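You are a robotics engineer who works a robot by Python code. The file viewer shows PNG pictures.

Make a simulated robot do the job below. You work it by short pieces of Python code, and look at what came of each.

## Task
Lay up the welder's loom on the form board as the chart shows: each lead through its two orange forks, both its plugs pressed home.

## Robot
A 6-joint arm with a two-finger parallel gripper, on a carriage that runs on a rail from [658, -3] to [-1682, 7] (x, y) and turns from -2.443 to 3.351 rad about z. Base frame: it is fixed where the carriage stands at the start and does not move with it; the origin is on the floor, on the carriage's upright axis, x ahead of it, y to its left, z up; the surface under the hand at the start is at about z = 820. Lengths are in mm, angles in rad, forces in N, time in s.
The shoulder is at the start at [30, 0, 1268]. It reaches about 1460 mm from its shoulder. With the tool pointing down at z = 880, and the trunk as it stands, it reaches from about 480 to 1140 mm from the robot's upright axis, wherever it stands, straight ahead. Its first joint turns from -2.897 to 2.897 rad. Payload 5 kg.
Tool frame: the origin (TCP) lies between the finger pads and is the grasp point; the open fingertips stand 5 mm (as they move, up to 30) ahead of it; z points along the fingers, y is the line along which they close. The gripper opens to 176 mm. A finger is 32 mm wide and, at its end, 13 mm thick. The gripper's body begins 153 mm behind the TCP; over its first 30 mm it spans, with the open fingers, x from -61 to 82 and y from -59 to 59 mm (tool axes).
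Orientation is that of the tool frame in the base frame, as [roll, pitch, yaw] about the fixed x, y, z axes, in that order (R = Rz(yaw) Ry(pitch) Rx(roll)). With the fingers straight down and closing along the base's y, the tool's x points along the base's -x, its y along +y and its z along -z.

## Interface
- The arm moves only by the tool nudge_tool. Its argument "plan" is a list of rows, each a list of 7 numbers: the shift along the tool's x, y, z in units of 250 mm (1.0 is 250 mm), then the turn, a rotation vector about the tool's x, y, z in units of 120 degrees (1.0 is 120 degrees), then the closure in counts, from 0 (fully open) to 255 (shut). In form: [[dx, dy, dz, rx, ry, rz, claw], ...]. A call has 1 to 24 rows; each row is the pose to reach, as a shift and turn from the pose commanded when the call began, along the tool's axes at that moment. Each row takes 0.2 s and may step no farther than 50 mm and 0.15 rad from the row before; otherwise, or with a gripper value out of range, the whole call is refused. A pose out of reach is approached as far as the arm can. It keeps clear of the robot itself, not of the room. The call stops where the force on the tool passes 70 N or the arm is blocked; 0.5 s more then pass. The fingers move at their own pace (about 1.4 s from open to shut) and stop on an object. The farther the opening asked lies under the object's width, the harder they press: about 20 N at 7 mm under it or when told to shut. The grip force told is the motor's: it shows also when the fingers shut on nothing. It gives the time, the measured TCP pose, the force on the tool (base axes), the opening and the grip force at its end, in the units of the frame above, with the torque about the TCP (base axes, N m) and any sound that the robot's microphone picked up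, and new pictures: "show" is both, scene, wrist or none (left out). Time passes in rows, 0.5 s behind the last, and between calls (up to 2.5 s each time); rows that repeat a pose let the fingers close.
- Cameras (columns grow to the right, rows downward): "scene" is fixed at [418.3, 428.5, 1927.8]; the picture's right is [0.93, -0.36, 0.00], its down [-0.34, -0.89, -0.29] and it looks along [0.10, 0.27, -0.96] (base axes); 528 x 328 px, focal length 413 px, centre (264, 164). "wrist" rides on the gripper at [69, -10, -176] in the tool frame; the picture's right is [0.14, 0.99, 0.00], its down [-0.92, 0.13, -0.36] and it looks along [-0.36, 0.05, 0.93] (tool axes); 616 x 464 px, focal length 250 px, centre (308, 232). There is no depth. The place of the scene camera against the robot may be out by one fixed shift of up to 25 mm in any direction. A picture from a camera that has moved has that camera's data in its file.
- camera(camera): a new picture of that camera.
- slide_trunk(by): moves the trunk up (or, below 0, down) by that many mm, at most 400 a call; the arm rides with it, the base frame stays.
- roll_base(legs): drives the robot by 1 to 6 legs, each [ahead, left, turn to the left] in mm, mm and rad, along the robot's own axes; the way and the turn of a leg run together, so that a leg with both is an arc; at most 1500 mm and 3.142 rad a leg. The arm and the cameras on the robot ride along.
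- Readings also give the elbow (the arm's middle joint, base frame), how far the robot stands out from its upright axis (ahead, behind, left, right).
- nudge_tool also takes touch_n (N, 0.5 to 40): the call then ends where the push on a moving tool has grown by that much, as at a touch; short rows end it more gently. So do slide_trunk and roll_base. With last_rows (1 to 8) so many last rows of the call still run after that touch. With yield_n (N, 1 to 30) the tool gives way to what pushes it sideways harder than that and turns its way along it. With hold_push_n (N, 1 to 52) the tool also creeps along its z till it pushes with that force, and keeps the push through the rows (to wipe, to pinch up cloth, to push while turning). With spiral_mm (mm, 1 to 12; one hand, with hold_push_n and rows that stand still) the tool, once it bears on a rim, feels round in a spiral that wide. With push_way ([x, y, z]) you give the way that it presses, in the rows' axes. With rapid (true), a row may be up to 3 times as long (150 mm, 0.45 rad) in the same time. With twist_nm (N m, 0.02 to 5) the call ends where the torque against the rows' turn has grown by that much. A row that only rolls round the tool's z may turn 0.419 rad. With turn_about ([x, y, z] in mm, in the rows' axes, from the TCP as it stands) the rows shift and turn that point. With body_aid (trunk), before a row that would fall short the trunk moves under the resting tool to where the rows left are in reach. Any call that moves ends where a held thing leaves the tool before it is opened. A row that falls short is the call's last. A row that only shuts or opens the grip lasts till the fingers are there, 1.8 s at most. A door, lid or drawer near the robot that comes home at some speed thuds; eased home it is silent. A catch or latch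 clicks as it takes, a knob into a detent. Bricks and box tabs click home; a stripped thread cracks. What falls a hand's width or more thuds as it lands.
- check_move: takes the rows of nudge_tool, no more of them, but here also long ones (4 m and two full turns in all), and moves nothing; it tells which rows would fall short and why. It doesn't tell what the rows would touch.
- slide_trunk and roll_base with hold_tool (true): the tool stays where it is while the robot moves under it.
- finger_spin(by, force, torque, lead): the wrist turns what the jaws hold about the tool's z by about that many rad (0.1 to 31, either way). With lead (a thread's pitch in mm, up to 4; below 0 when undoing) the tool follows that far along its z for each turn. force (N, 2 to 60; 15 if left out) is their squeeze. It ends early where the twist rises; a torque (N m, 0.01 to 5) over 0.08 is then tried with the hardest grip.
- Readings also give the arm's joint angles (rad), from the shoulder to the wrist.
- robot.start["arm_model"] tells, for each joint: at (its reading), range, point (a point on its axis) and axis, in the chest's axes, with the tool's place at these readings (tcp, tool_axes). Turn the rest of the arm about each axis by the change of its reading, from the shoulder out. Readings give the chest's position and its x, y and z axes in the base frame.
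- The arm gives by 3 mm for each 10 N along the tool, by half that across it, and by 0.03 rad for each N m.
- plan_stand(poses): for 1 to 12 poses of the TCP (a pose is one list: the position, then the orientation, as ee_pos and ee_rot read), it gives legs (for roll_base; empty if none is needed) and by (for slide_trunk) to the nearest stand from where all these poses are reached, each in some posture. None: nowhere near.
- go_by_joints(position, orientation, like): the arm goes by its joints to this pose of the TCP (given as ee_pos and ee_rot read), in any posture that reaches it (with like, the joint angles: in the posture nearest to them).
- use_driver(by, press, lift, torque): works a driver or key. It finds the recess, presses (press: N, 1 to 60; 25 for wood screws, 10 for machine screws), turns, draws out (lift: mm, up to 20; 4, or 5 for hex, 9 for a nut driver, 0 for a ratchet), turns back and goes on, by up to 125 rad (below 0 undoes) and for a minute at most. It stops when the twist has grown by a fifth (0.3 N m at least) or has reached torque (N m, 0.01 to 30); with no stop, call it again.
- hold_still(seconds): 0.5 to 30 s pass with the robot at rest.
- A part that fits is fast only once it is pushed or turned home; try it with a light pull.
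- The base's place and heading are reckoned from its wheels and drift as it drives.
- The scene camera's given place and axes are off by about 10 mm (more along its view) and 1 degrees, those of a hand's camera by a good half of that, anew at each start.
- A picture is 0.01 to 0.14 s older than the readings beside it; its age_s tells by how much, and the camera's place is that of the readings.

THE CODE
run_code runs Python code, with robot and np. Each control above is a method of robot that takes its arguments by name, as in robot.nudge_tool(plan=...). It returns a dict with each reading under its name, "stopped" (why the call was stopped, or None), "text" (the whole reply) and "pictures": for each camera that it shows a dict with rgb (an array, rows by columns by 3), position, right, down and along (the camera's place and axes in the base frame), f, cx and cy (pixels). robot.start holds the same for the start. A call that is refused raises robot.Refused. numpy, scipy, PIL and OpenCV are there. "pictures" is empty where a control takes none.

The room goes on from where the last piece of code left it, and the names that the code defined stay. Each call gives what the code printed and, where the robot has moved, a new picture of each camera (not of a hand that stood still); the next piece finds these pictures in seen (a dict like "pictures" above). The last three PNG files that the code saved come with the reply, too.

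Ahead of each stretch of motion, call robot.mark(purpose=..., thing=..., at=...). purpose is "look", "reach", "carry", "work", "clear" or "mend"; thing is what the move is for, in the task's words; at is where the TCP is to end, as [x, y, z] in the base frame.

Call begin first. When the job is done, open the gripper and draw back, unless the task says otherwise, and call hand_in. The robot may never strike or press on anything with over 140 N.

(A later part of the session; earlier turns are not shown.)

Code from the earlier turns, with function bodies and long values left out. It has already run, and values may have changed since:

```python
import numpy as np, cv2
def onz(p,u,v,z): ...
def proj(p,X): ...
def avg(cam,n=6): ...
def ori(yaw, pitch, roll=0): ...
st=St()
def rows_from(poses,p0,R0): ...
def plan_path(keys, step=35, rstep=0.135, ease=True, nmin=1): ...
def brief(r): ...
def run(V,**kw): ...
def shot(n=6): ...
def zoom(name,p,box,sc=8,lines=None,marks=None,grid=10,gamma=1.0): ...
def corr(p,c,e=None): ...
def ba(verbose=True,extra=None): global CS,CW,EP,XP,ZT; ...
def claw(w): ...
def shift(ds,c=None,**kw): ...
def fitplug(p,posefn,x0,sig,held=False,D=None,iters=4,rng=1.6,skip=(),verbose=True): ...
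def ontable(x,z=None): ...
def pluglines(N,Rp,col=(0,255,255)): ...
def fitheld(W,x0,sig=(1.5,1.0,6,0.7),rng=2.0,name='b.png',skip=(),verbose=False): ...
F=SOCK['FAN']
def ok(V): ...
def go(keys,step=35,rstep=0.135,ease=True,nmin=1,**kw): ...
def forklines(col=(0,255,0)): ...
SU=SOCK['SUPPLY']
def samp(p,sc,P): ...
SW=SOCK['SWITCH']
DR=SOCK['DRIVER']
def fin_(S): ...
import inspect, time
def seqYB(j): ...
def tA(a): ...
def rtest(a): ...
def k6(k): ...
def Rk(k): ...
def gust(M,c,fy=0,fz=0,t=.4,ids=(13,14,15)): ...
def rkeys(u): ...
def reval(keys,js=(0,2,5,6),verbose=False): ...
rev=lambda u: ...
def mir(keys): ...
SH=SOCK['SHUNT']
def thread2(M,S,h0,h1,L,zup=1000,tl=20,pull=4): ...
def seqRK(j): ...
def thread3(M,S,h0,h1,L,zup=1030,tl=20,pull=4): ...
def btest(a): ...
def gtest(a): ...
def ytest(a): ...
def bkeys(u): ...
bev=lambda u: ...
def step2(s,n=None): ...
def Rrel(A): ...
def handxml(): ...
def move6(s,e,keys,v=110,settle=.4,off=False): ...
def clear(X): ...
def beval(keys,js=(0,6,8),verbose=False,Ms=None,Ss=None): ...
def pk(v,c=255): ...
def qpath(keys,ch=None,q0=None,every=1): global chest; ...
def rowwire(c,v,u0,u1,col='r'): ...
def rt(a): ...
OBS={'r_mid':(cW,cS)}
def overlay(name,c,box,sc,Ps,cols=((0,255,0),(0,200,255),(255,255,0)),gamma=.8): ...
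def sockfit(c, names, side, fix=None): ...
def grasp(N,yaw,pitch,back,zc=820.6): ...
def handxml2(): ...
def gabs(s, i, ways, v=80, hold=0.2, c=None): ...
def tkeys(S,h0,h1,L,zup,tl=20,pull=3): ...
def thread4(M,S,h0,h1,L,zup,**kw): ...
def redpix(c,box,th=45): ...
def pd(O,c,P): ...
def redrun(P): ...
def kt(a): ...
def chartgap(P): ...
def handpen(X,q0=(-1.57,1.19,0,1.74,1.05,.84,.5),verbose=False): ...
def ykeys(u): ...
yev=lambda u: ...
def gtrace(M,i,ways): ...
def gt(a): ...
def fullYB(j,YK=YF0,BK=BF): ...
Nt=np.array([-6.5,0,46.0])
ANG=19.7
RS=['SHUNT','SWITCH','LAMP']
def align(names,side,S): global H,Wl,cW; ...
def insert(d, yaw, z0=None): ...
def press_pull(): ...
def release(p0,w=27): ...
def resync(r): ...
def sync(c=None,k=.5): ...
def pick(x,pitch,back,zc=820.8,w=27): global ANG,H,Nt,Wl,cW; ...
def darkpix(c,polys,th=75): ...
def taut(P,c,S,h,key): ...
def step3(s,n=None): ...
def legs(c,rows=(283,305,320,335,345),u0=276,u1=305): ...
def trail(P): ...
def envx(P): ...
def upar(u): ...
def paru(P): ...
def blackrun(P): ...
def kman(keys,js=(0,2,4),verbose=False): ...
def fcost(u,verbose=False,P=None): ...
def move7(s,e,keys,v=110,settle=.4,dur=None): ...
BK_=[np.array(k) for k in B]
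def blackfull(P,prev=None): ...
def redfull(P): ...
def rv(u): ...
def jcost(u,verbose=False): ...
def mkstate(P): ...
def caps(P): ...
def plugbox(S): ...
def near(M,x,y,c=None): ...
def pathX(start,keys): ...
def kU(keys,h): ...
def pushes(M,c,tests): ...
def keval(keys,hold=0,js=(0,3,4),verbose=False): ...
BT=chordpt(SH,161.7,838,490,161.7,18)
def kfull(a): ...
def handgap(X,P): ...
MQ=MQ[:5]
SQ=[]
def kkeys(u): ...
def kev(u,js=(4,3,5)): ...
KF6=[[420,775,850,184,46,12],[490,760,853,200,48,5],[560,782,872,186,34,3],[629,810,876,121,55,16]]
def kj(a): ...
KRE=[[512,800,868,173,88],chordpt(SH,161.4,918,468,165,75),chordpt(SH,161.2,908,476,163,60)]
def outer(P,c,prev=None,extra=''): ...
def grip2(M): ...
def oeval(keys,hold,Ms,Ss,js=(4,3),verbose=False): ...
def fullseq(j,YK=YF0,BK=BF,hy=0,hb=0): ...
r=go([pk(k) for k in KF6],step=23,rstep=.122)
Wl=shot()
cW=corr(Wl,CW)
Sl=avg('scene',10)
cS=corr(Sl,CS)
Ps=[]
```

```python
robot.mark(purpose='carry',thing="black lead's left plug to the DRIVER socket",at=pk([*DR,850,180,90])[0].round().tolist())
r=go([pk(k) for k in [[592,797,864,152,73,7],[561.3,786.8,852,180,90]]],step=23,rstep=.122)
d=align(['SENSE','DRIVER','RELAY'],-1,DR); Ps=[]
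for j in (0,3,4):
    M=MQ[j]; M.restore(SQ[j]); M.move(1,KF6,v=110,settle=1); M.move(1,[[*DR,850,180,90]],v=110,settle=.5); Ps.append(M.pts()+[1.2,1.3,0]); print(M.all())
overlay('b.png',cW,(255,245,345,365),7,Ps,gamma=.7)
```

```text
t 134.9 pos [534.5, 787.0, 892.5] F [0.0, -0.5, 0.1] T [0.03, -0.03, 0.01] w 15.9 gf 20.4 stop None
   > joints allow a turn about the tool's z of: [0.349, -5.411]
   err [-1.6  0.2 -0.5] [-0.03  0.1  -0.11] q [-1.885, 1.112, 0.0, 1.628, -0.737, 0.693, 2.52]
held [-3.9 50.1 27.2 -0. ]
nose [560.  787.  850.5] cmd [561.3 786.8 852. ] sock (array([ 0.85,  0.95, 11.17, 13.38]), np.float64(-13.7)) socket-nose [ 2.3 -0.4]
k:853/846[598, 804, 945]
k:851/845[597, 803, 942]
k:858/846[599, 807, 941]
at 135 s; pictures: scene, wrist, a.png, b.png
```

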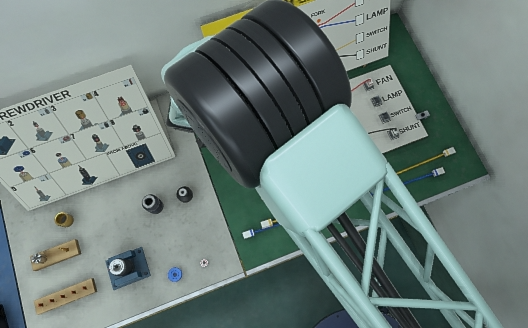

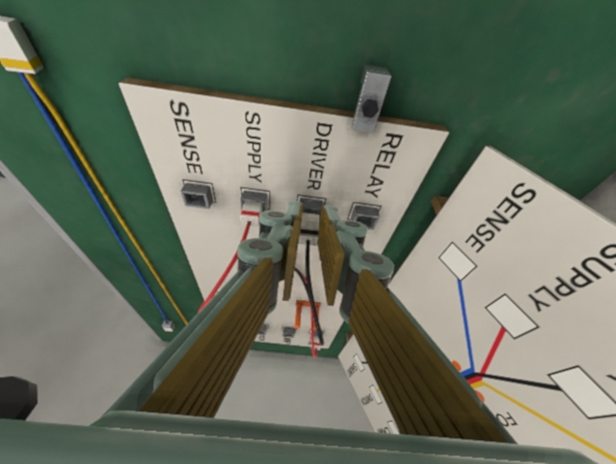

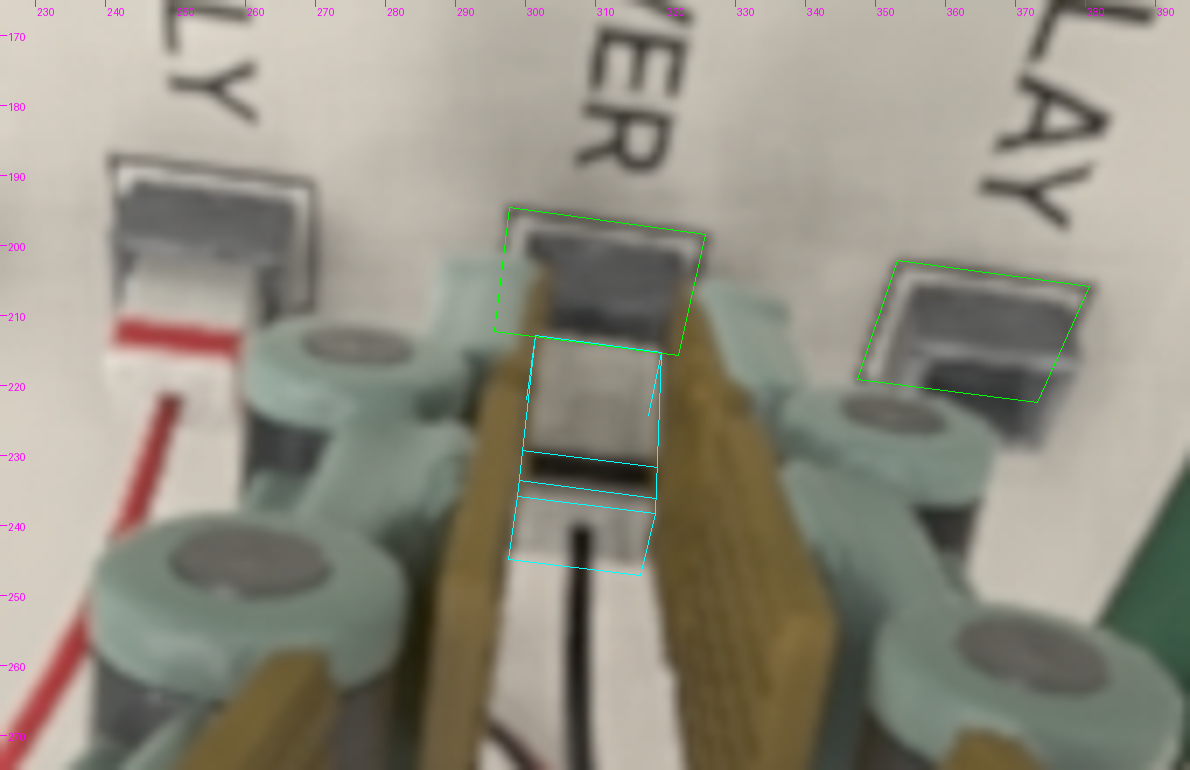

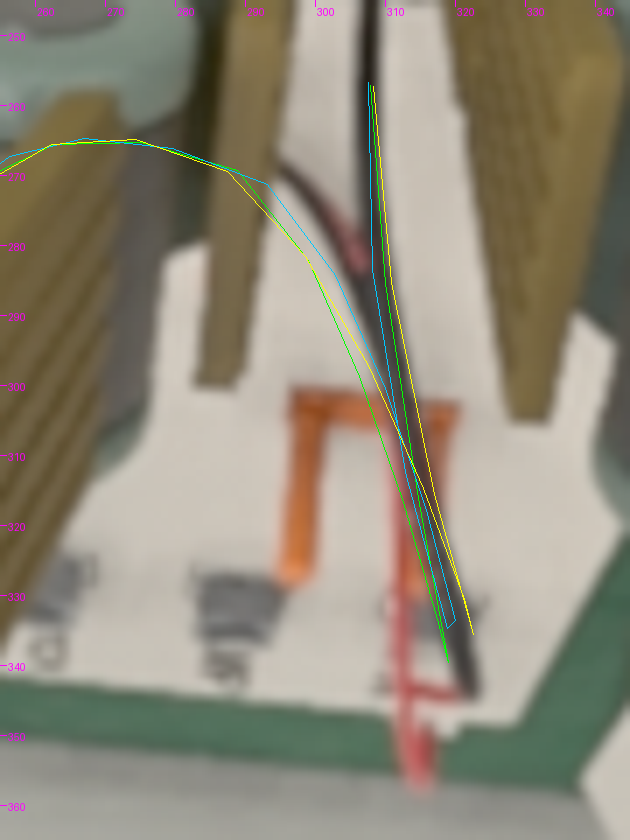

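```python
robot.mark(purpose='work',thing="black lead, press its left plug home in DRIVER",at=pk([*DR,831,180,90])[0].round().tolist())
r,x_,y_,dz=insert(np.array([1.2,-0.3]),180)
d=align(['SENSE','DRIVER','RELAY'],-1,DR); zoom('b.png',cW,(285,190,340,255),12,gamma=.6)
```

```text
t 136.8 pos [539.7, 785.9, 879.6] F [3.0, 0.6, 1.7] T [0.0, -0.18, 0.02] w 15.9 gf 20.1 stop stopped in row 5: the force on the tool changed by as much as was asked; the commanded pose now lies on the row's line, as far along as the tool got
   > joints allow a turn about the tool's z of: [0.349, -5.411]
   > stopped in row 5: the force on the tool changed by as much as was asked; the commanded pose now lies on the row's line, as far along as the tool got
   err [0. 0. 0.] [-0.23 -0.35 -0.21] q [-1.885, 1.133, 0.0, 1.616, -0.747, 0.695, 2.531]
   nose [565.1 785.6 838.8]
held [-4.6 49.3 24.   0. ]
nose [565.9 788.1 836.5] cmd [564.9 785.9 838.6] sock (array([ 3.12,  2.06, 11.01, 13.3 ]), np.float64(-11.8)) socket-nose [-1.4 -0.4]
at 137 s; pictures: scene, wrist, a.png, b.png
```

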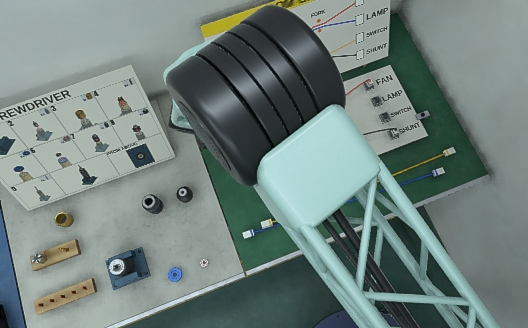

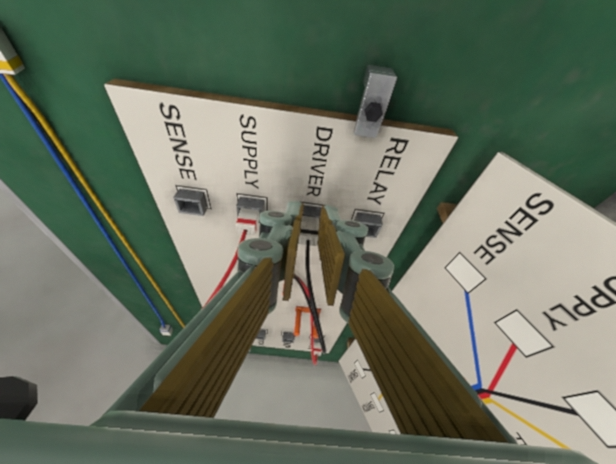

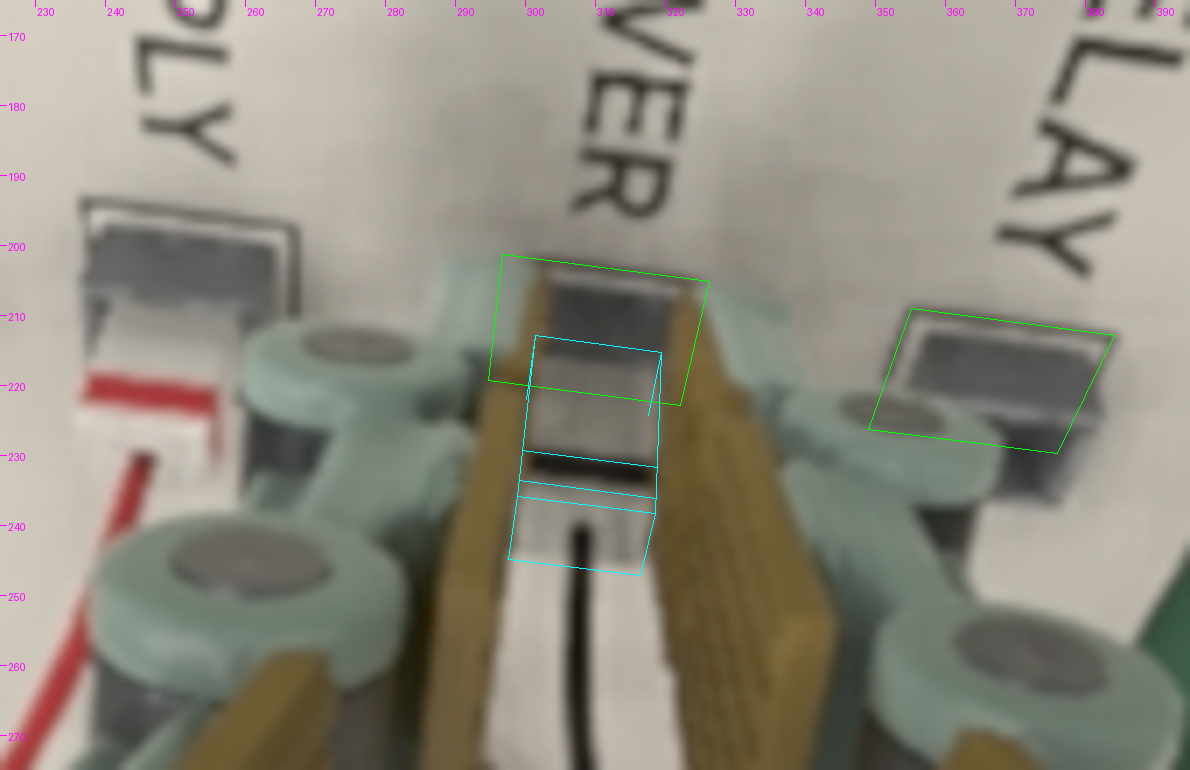

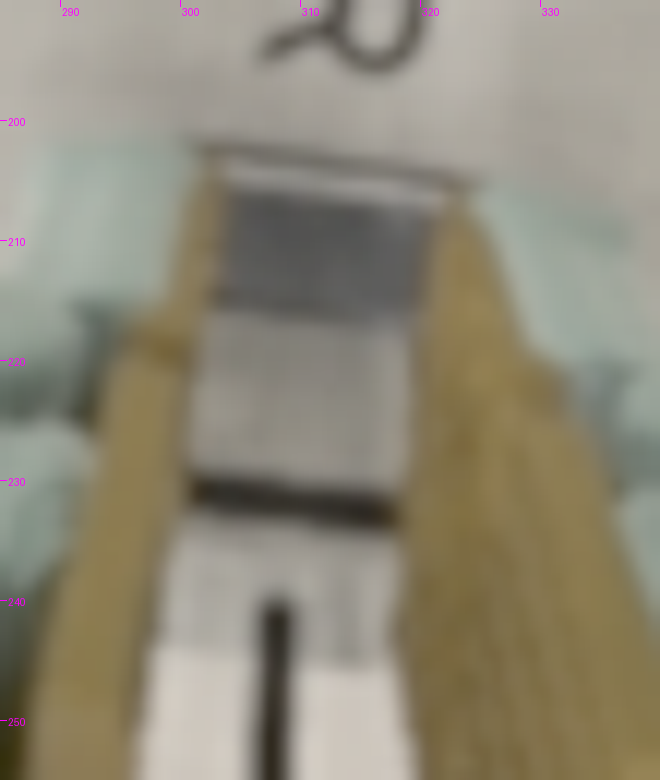

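```python
sn,r=press_pull(); Wl=shot(); cW=corr(Wl,CW); zoom('b.png',cW,(230,185,340,255),9,gamma=.6)
```

```text
t 138.8 pos [538.5, 785.8, 873.0] F [2.5, -0.4, 4.0] T [-0.03, -0.13, -0.03] w 15.9 gf 19.0 stop stopped in row 6: the force on the tool changed by as much as was asked; the commanded pose now lies on the row's line, as far along as the tool got
   > joints allow a turn about the tool's z of: [0.349, -5.411]
   > heard: snap
   > stopped in row 6: the force on the tool changed by as much as was asked; the commanded pose now lies on the row's line, as far along as the tool got
   err [0. 0. 0.] [ 0.08 -0.87 -0.11] q [-1.887, 1.141, 0.0, 1.616, -0.763, 0.693, 2.55]
   nose [564.3 785.8 832.4]
t 139.5 pos [538.7, 785.5, 873.2] F [3.8, 1.7, -0.4] T [-0.1, -0.13, -0.01] w 15.9 gf 19.2 stop None
   > joints allow a turn about the tool's z of: [0.349, -5.411]
   err [ 0.2 -0.3 -2.7] [ 0.39 -0.47  0.16] q [-1.887, 1.138, 0.0, 1.625, -0.77, 0.681, 2.557]
   nose [564.2 785.8 832.4]
at 140 s; pictures: scene, wrist, b.png
```

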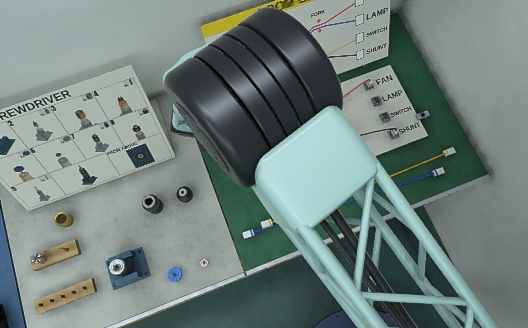

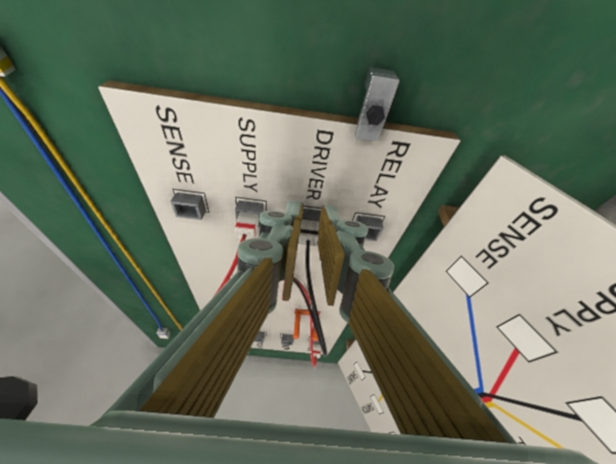

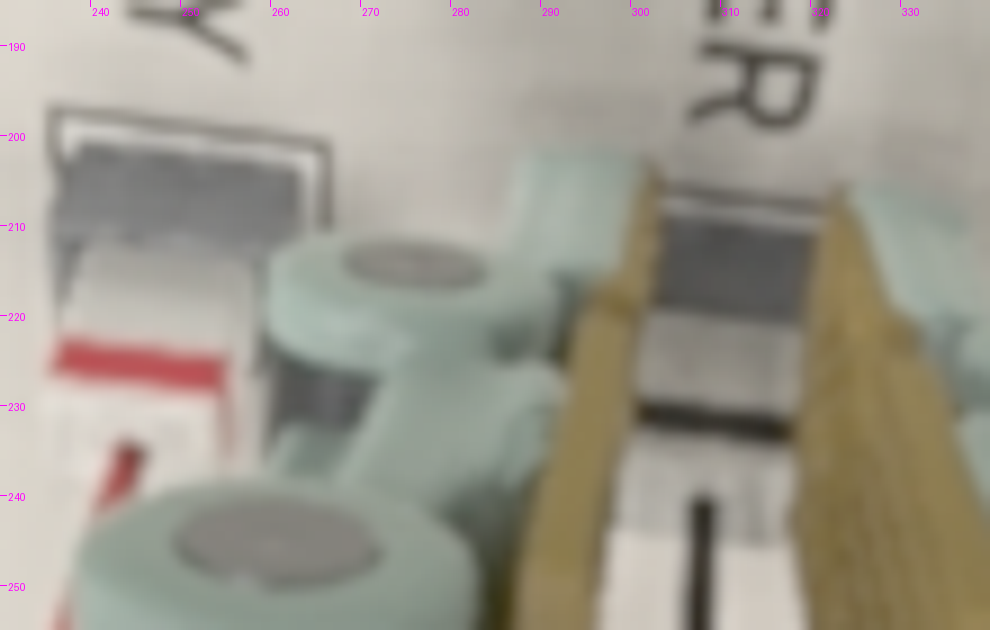

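```python
r=shift([[0,0,2.2],[0,0,2.2]])
```

```text
t 140.0 pos [538.8, 786.1, 875.0] F [4.6, -1.2, -6.7] T [-0.22, 0.03, -0.07] w 15.9 gf 19.8 stop None
   > joints allow a turn about the tool's z of: [0.349, -5.411]
   err [ 0.3  0.3 -3.1] [-0.08 -0.18 -0.02] q [-1.883, 1.136, 0.0, 1.618, -0.75, 0.688, 2.534]
   nose [564.1 786.  834.1]
at 140 s; pictures: scene, wrist
```

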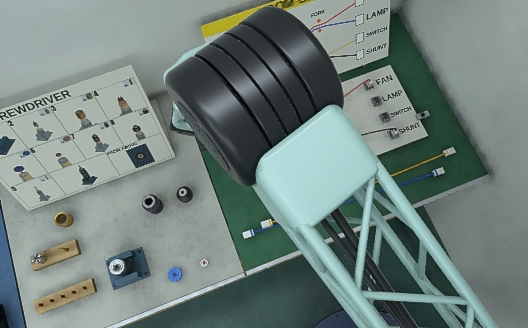

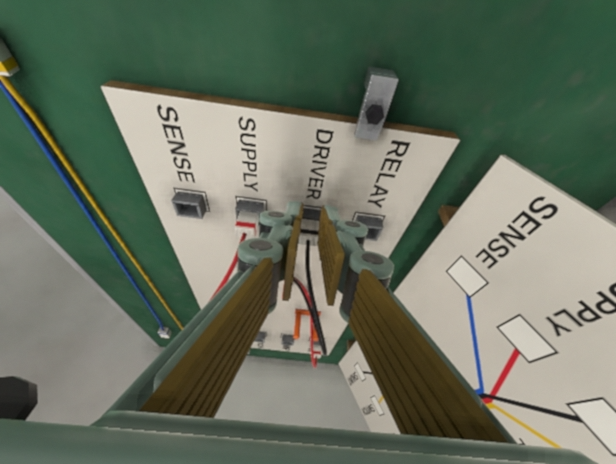

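```python
def prof(c,u,v0,v1,w=3): return c['rgb'].astype(float)[v0:v1,u-w:u+w+1].mean((1,2)).round().astype(int).tolist()
print(prof(cW,310,203,238)); print(prof(cW,248,196,232))
Wl=shot(); cW=corr(Wl,CW); print(prof(cW,310,203,238)); print(prof(cW,248,196,232)); zoom('b.png',cW,(230,185,340,255),9,gamma=.6)
```

```text
[102, 99, 86, 60, 61, 76, 61, 40, 37, 37, 37, 39, 41, 41, 41, 39, 42, 59, 78, 82, 83, 86, 89, 93, 96, 97, 83, 49, 20, 19, 43, 80, 104, 116, 121]
[161, 145, 107, 114, 144, 118, 80, 71, 72, 72, 75, 78, 79, 81, 87, 97, 103, 112, 118, 121, 127, 137, 146, 154, 159, 162, 159, 136, 101, 80, 80, 101, 141, 176, 193, 188]
[102, 96, 73, 61, 79, 74, 48, 37, 38, 38, 39, 41, 43, 43, 40, 36, 53, 80, 87, 87, 88, 90, 93, 98, 100, 99, 84, 49, 21, 20, 45, 82, 107, 119, 124]
[150, 110, 109, 143, 124, 84, 72, 73, 75, 77, 80, 83, 83, 88, 94, 99, 114, 123, 126, 132, 141, 150, 158, 164, 166, 163, 138, 102, 82, 83, 108, 150, 181, 198, 195, 189]
at 140 s; pictures: b.png
```

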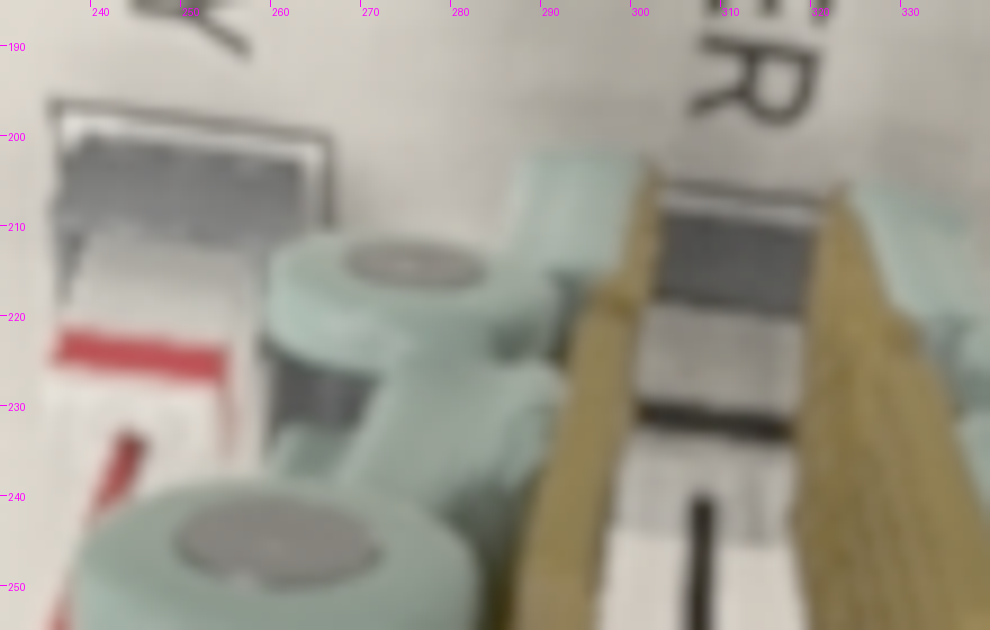

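```python
def stripe_z(c,S,side,col,o):
    # height of the plug's nose from its stripe, if the plug stands upright in the socket's middle
    g=c['rgb'].astype(float); sc=cv2.GaussianBlur(g[...,1] if col in 'rk' else (g[...,2] if col=='y' else g[...,0]),(0,0),.5); zs=np.arange(848,864,.1)
    v=[samp(c,sc,np.array([[S[0]+o[0]+side*6,S[1]+o[1]+t,z+dz] for t in np.linspace(-5,5,7) for dz in(-1.5,0,1.5)])).mean() for z in zs]; return round(zs[np.argmin(v)]-23.1,1)
o=sockfit(cW,['SENSE','SUPPLY','RELAY'],-1,fix=(11.7,13.6))[0]; print('pulled',o,stripe_z(cW,SU,-1,'r',o),stripe_z(cW,DR,-1,'k',o))
p0=st.p+[1.0,0,-5.5]
r=run(np.array([np.r_[st.p+[.5,0,-3],st.yaw,st.pitch,255,st.roll],np.r_[p0,st.yaw,st.pitch,255,st.roll]]))
zt=st.R[:,2]
robot.mark(purpose='clear',thing='black lead, left plug',at=(p0-80*zt+[0,0,10]).round().tolist())
r=release(p0+[0,0,1])
Wl=shot(); cW=corr(Wl,CW); o=sockfit(cW,['SENSE','SUPPLY','RELAY'],-1,fix=(11.7,13.6))[0]; print('free',o,stripe_z(cW,SU,-1,'r',o),stripe_z(cW,DR,-1,'k',o)); zoom('b.png',cW,(225,185,340,255),9,gamma=.6)
c_=OBS['r_side'][0]; o2=sockfit(c_,RS,1,fix=(11.7,13.6))[0]; print('FAN',stripe_z(c_,F,1,'r',o2))
```

```text
pulled [ 2.43  1.02 11.49 13.06] 833.9 832.9
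t 140.6 pos [538.6, 786.1, 874.9] F [1.3, -1.1, 5.7] T [0.0, -0.2, -0.01] w 15.9 gf 19.4 stop None
   > joints allow a turn about the tool's z of: [0.349, -5.411]
   err [-0.9  0.3  2.3] [-0.13 -0.58 -0.16] q [-1.885, 1.14, 0.0, 1.614, -0.754, 0.693, 2.541]
t 141.5 pos [539.8, 787.1, 873.3] F [-0.1, 1.1, 0.3] T [0.03, -0.02, 0.05] w 27.2 gf 0.0 stop None
   > joints allow a turn about the tool's z of: [0.349, -5.411]
   err [ 0.3  1.3 -0.3] [-0.03 -0.18  0.02] q [-1.883, 1.138, 0.0, 1.62, -0.754, 0.682, 2.538]
free [ 1.29  1.61 11.45 12.8 ] 833.6 832.8
FAN 836.5
at 142 s; pictures: scene, wrist, b.png
```

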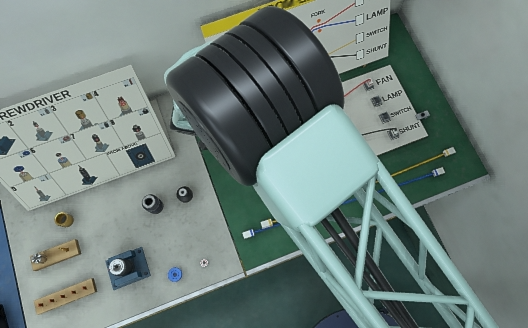

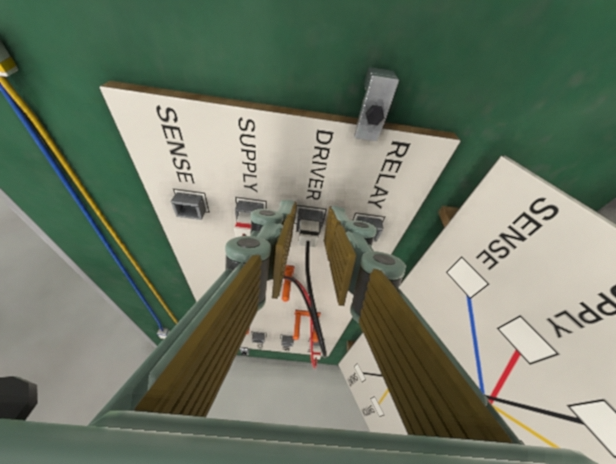

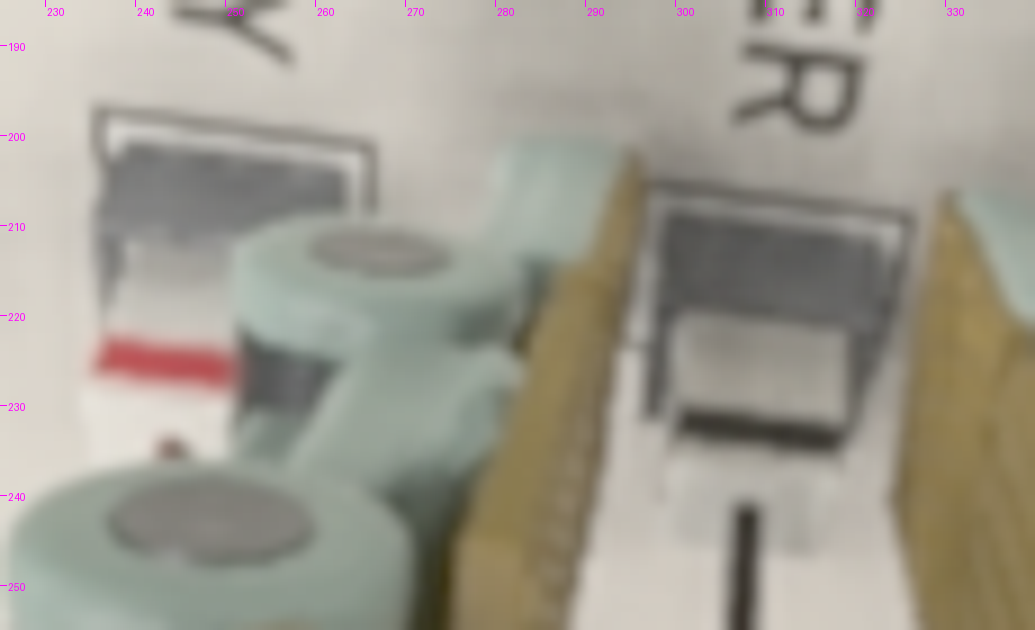

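```python
G=grasp([1020,575.1],361,70,17.0,820.8); p0=st.p.copy(); c27=claw(27)
K1=[(p0-35*zt,180,-ANG,c27),(p0-80*zt+[0,0,10],185,-23,c27)]
K2=[([545,715,1005],230,3,c27),([770,620,998],310,40,c27),(G+[-25,0,75],359,64,c27),(G+[-8,0,34],361,70,c27)]
V=plan_path(K1+K2,45); print(ok(V)); i=int(np.argmin(np.linalg.norm(V[:,:3]-K1[1][0],axis=1)))+1
robot.mark(purpose='reach',thing="yellow lead's right plug",at=G.round().tolist())
r=go(K1+K2,step=45)
Wl=shot(); cW=corr(Wl,CW)
def findplug(c,x0,sig=(3,3,5,8),name='a.png'):
    # coarse search for the bright top face, then the edge fit
    g=cv2.GaussianBlur(c['rgb'].astype(float).min(2),(0,0),.7); best=None
    for dx in np.arange(-7,7.1,1):
        for dy in np.arange(-7,7.1,1):
            N,R=ontable([x0[0]+dx,x0[1]+dy,x0[2],0]); I=np.array([N+R@[-a,b,6] for a in(1.5,7,13,19) for b in(-7,-3,3,7)]); O=np.array([N+R@[-a,b,6] for a in(1.5,7,13,19) for b in(-10.5,10.5)]+[N+R@[a,b,6] for a in(3,-23.1) for b in(-6,-2,2,6)])
            v=samp(c,g,I).mean()-samp(c,g,O).mean()
            if best is None or v>best[0]: best=(v,dx,dy)
    x=fitplug(c,ontable,[x0[0]+best[1],x0[1]+best[2],x0[2],0],list(sig),verbose=False); print(x.round(1)); u,v=np.round(proj(c,ontable(x)[0])).astype(int)
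    if name: zoom(name,c,(u-35,v-22,u+35,v+48),9,lines=pluglines(*ontable(x)))
    return x
x=findplug(cW,[1020,575.1,361])
```

```text
would fall short: row 23, 24 (row 23: joint 6 at its end (1 is at the shoulder); short by 41.0 mm and 3.351 rad; another posture of the arm reaches the last pose; with body_aid the robot looks for a place from which the rows are in reach)
False
would fall short: row 23, 24 (row 23: joint 6 at its end (1 is at the shoulder); short by 41.0 mm and 3.351 rad; another posture of the arm reaches the last pose; with body_aid the robot looks for a place from which the rows are in reach)
Traceback (most recent call last):
  File "code191", line 6, in <module>
    r=go(K1+K2,step=45)
  File "code44", line 12, in go
    if not ok(V): raise RuntimeError('not in reach')
                  ^^^^^^^^^^^^^^^^^^^^^^^^^^^^^^^^^^
RuntimeError: not in reach
at 142 s; pictures: scene, wrist
```

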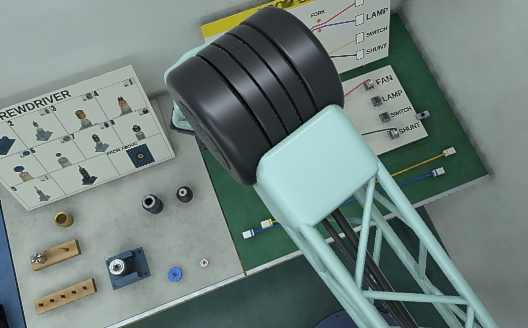

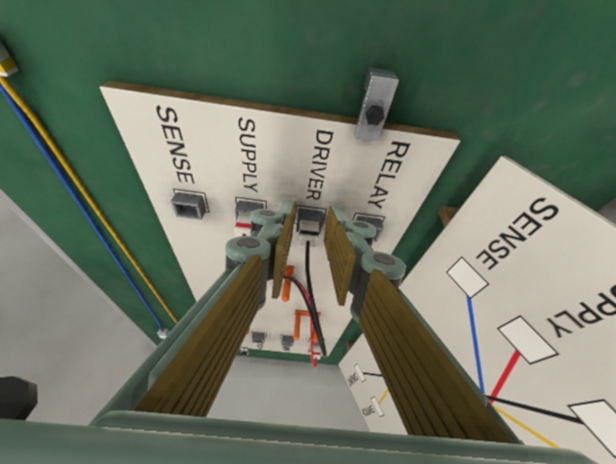

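```python
def ok(V):
    V=V[np.unique(np.linspace(0,len(V)-1,min(24,len(V))).round().astype(int))]
    rows=np.array(rows_from([(v[:3],ori(v[3],v[4],v[6]),v[5]) for v in V],st.p,st.R),float)
    for i in range(1,len(rows)):
        w=rows[i,3:6]; n=np.linalg.norm(w)
        if n>1e-6:
            w2=w*(1-3/n)
            if np.linalg.norm(w2-rows[i-1,3:6])<np.linalg.norm(w-rows[i-1,3:6]): rows[i,3:6]=w2
    t=robot.check_move(plan=rows.tolist())['text']
    if 'every row is in reach' not in t: print(t); return False
    return True
def findplug(c,x0,sig=(3,3,5,8),name='a.png'):
    # coarse search for the bright top face, then the edge fit
    g=cv2.GaussianBlur(c['rgb'].astype(float).min(2),(0,0),.7); best=None
    for dx in np.arange(-7,7.1,1):
        for dy in np.arange(-7,7.1,1):
            N,R=ontable([x0[0]+dx,x0[1]+dy,x0[2],0]); I=np.array([N+R@[-a,b,6] for a in(1.5,7,13,19) for b in(-7,-3,3,7)]); O=np.array([N+R@[-a,b,6] for a in(1.5,7,13,19) for b in(-10.5,10.5)]+[N+R@[a,b,6] for a in(3,-23.1) for b in(-6,-2,2,6)])
            v=samp(c,g,I).mean()-samp(c,g,O).mean()
            if best is None or v>best[0]: best=(v,dx,dy)
    x=fitplug(c,ontable,[x0[0]+best[1],x0[1]+best[2],x0[2],0],list(sig),verbose=False); print(x.round(1)); u,v=np.round(proj(c,ontable(x)[0])).astype(int)
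    if name: zoom(name,c,(u-35,v-22,u+35,v+48),9,lines=pluglines(*ontable(x)))
    return x
print(ok(plan_path(K1+K2+[(G,361,70,c27)],45)))
robot.mark(purpose='clear',thing='black lead, left plug',at=K1[1][0].round().tolist())
r=go(K1,step=32); Wl=shot(); OBS['k_done']=(corr(Wl,CW),None); zoom('b.png',OBS['k_done'][0],(230,180,400,370),5,gamma=.8)
robot.mark(purpose='reach',thing="yellow lead's right plug",at=G.round().tolist())
r=go(K2,step=45)
Wl=shot(); cW=corr(Wl,CW); x=findplug(cW,[1020,575.1,361])
```

```text
True
t 142.9 pos [502.0, 786.7, 956.1] F [0.0, -0.2, -0.5] T [0.01, 0.01, 0.0] w 27.2 gf 0.1 stop None
   > joints allow a turn about the tool's z of: [0.524, -5.411]
   err [-1.4  0.9  1.1] [-0.02 -0.09  0.12] q [-1.906, 1.012, 0.0, 1.679, -0.667, 0.667, 2.382]
t 146.2 pos [651.9, 658.4, 1003.7] F [-0.5, 0.6, -0.5] T [0.03, -0.01, 0.0] w 27.2 gf 0.0 stop None
   > joints allow a turn about the tool's z of: [2.967, -2.967]
t 149.7 pos [972.2, 575.3, 881.6] F [0.4, 0.0, -0.6] T [0.0, -0.08, 0.05] w 27.2 gf 0.0 stop None
   > joints allow a turn about the tool's z of: [2.618, -3.142]
   err [-0.1  0.9  1.5] [-0.01 -0.02 -0.06] q [-1.538, 1.34, 0.0, 2.046, -1.717, 1.248, 0.258]
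[1022.2  575.7  360.2    0.3]
at 150 s; pictures: scene, wrist, b.png, a.png
```

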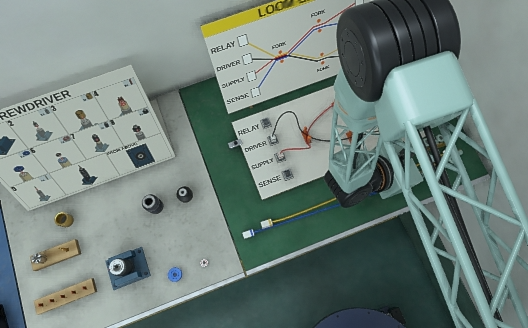

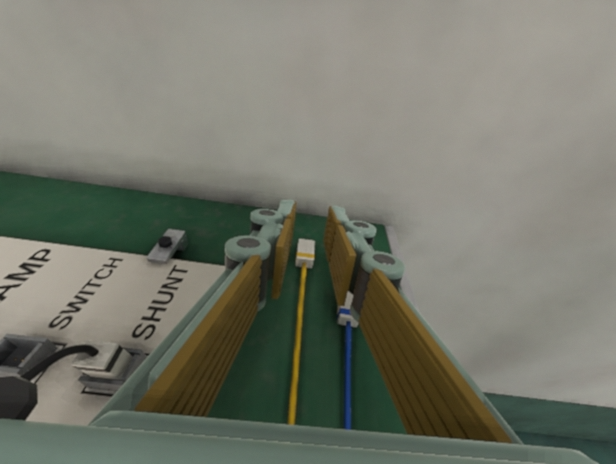

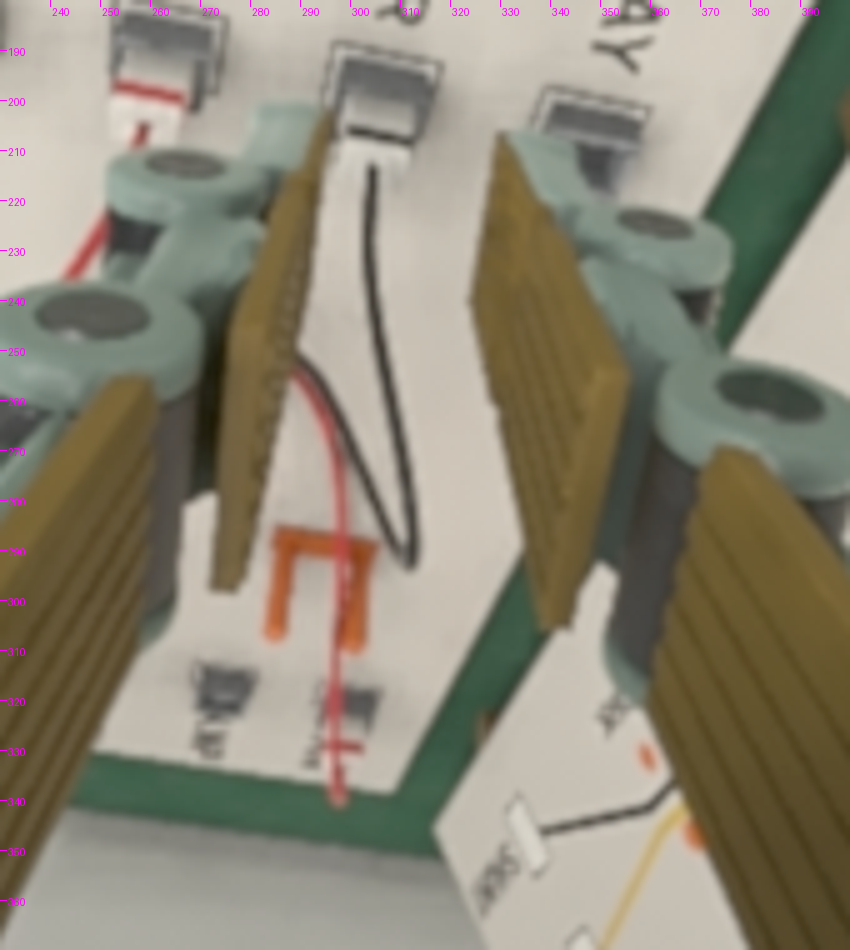

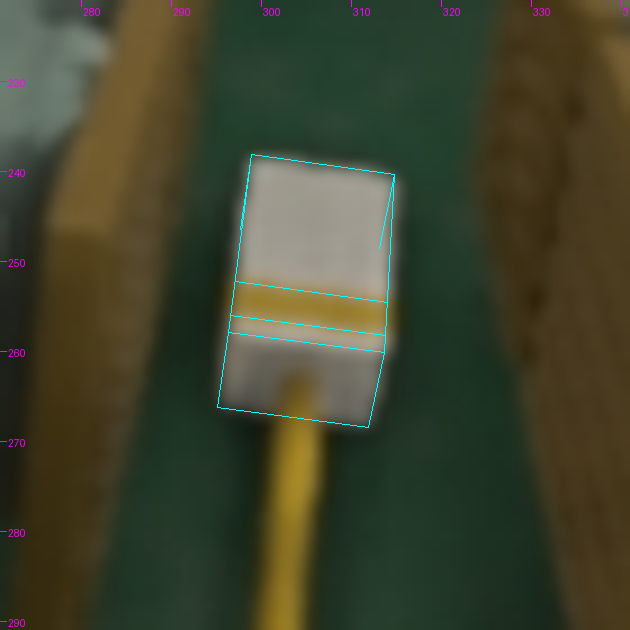

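```python
def width(c,v,u0,u1,col,z):
    im=c['rgb'].astype(float)[v-2:v+3,u0:u1].mean(0); bg=(im[:2].mean(0)+im[-2:].mean(0))/2; d=np.linalg.norm(im-bg,axis=1); u=u0+d.argmax(); w=(d>d.max()*.4).sum(); w2=np.minimum(d/np.percentile(d[d>d.max()*.5],50),1).sum(); P=onz(c,u,v,z); return round(w2*((P-c['position'])@c['along'])/c['f'],1)
print('y',[width(cW,v,u-8,u+9,'y',820) for v,u in((300,301),(350,297),(400,293))],'b',[width(cW,v,u-8,u+9,'b',820) for v,u in((360,348),(400,348))])
s_=inspect.getsource(pick).replace('o=st.p-toolpose(cW)[0]','o=.5*(st.p-toolpose(cW)[0])'); exec(s_)
r=pick(x,70,17.2,820.6)
```

```text
y [np.float64(4.8), np.float64(4.8), np.float64(4.4)] b [np.float64(4.6), np.float64(4.2)]
t 150.8 pos [980.3, 574.1, 845.5] F [-0.2, 0.4, 0.2] T [-0.03, -0.02, -0.04] w 27.2 gf 0.0 stop None
   > joints allow a turn about the tool's z of: [2.618, -3.142]
   err [-2.  -0.7 -0.4] [-0.01 -0.3   0.05] q [-1.522, 1.398, 0.0, 1.988, -1.717, 1.251, 0.255]
t 151.9 pos [980.2, 574.0, 845.7] F [0.2, 0.6, 0.0] T [0.0, 0.01, -0.01] w 16.2 gf 19.6 stop None
   > mean force: [-0.05, -0.09, 0.07]
   > joints allow a turn about the tool's z of: [2.618, -3.142]
   err [-2.1 -0.8 -0.2] [-0.01 -0.3   0.05] q [-1.522, 1.396, 0.0, 1.988, -1.717, 1.251, 0.257]
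[-6.  45.  19.6  0. ]
held [-7.4 45.  19.6 -0. ]
[-6.67782804  0.         45.00146096] 19.584566083073792
at 152 s; pictures: scene, wrist, b.png
```

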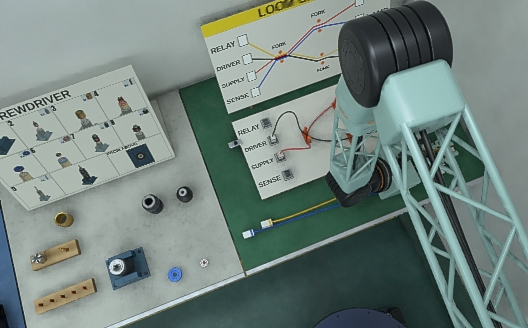

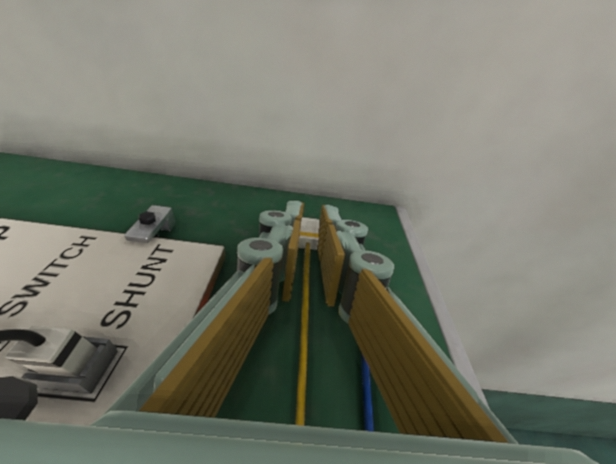

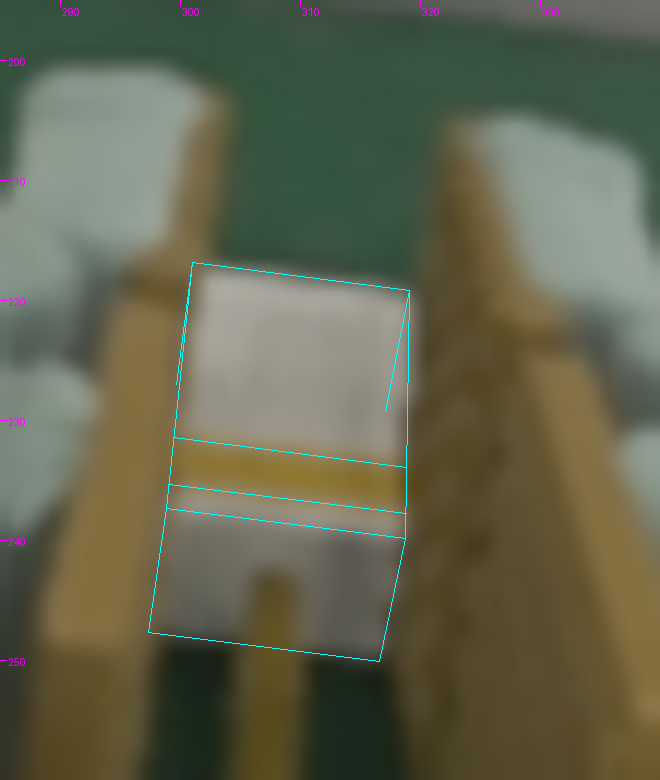

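```python
Nt=np.array([-7.0,0,45.0]); ANG=19.6; n0=st.p+st.R@Nt
KY=[[n0[0]-5,n0[1],850,360,1],[978,585,918,360,12],[935,642,962,360,42],[888,712,932,360,78],[879.5,732,880,360,90],[879.5,732,853,360,90]]
robot.mark(purpose='carry',thing="yellow lead's right plug to the SWITCH socket",at=pk([*SW,831,360,90])[0].round().tolist())
r=go([pk(k) for k in KY],step=38)
d=align(['SHUNT','SWITCH','LAMP'],1,SW); Sl=avg('scene',10); cS=corr(Sl,CS); OBS['y_trail']=(cW,cS)
o=sockfit(cW,['SWITCH','LAMP'],1,fix=(11.7,13.6))[0]; print('FAN',stripe_z(cW,F,1,'r',o),'SHUNT',stripe_z(cW,SH,1,'k',o))
zoom('b.png',cW,(170,170,420,400),4,gamma=.8); zoom('c.png',cS,(235,60,425,270),5)
```

```text
t 155.9 pos [901.0, 733.0, 894.5] F [0.1, 1.5, 0.0] T [0.01, 0.02, -0.02] w 16.2 gf 19.7 stop None
   > joints allow a turn about the tool's z of: [5.411, -0.524]
   err [-0.2  1.   1.5] [ 0.03  0.17 -0.24] q [-1.105, 1.087, 0.0, 1.641, 0.525, 0.642, -2.503]
held [-7.4 47.  20.6 -0. ]
nose [879.7 733.1 852.9] cmd [879.5 732.  853. ] sock (array([-1.07,  0.54, 11.18, 13.27]), np.float64(-10.9)) socket-nose [ 0.8 -1.3]
FAN 836.0 SHUNT 835.5
at 156 s; pictures: scene, wrist, a.png, b.png, c.png
```

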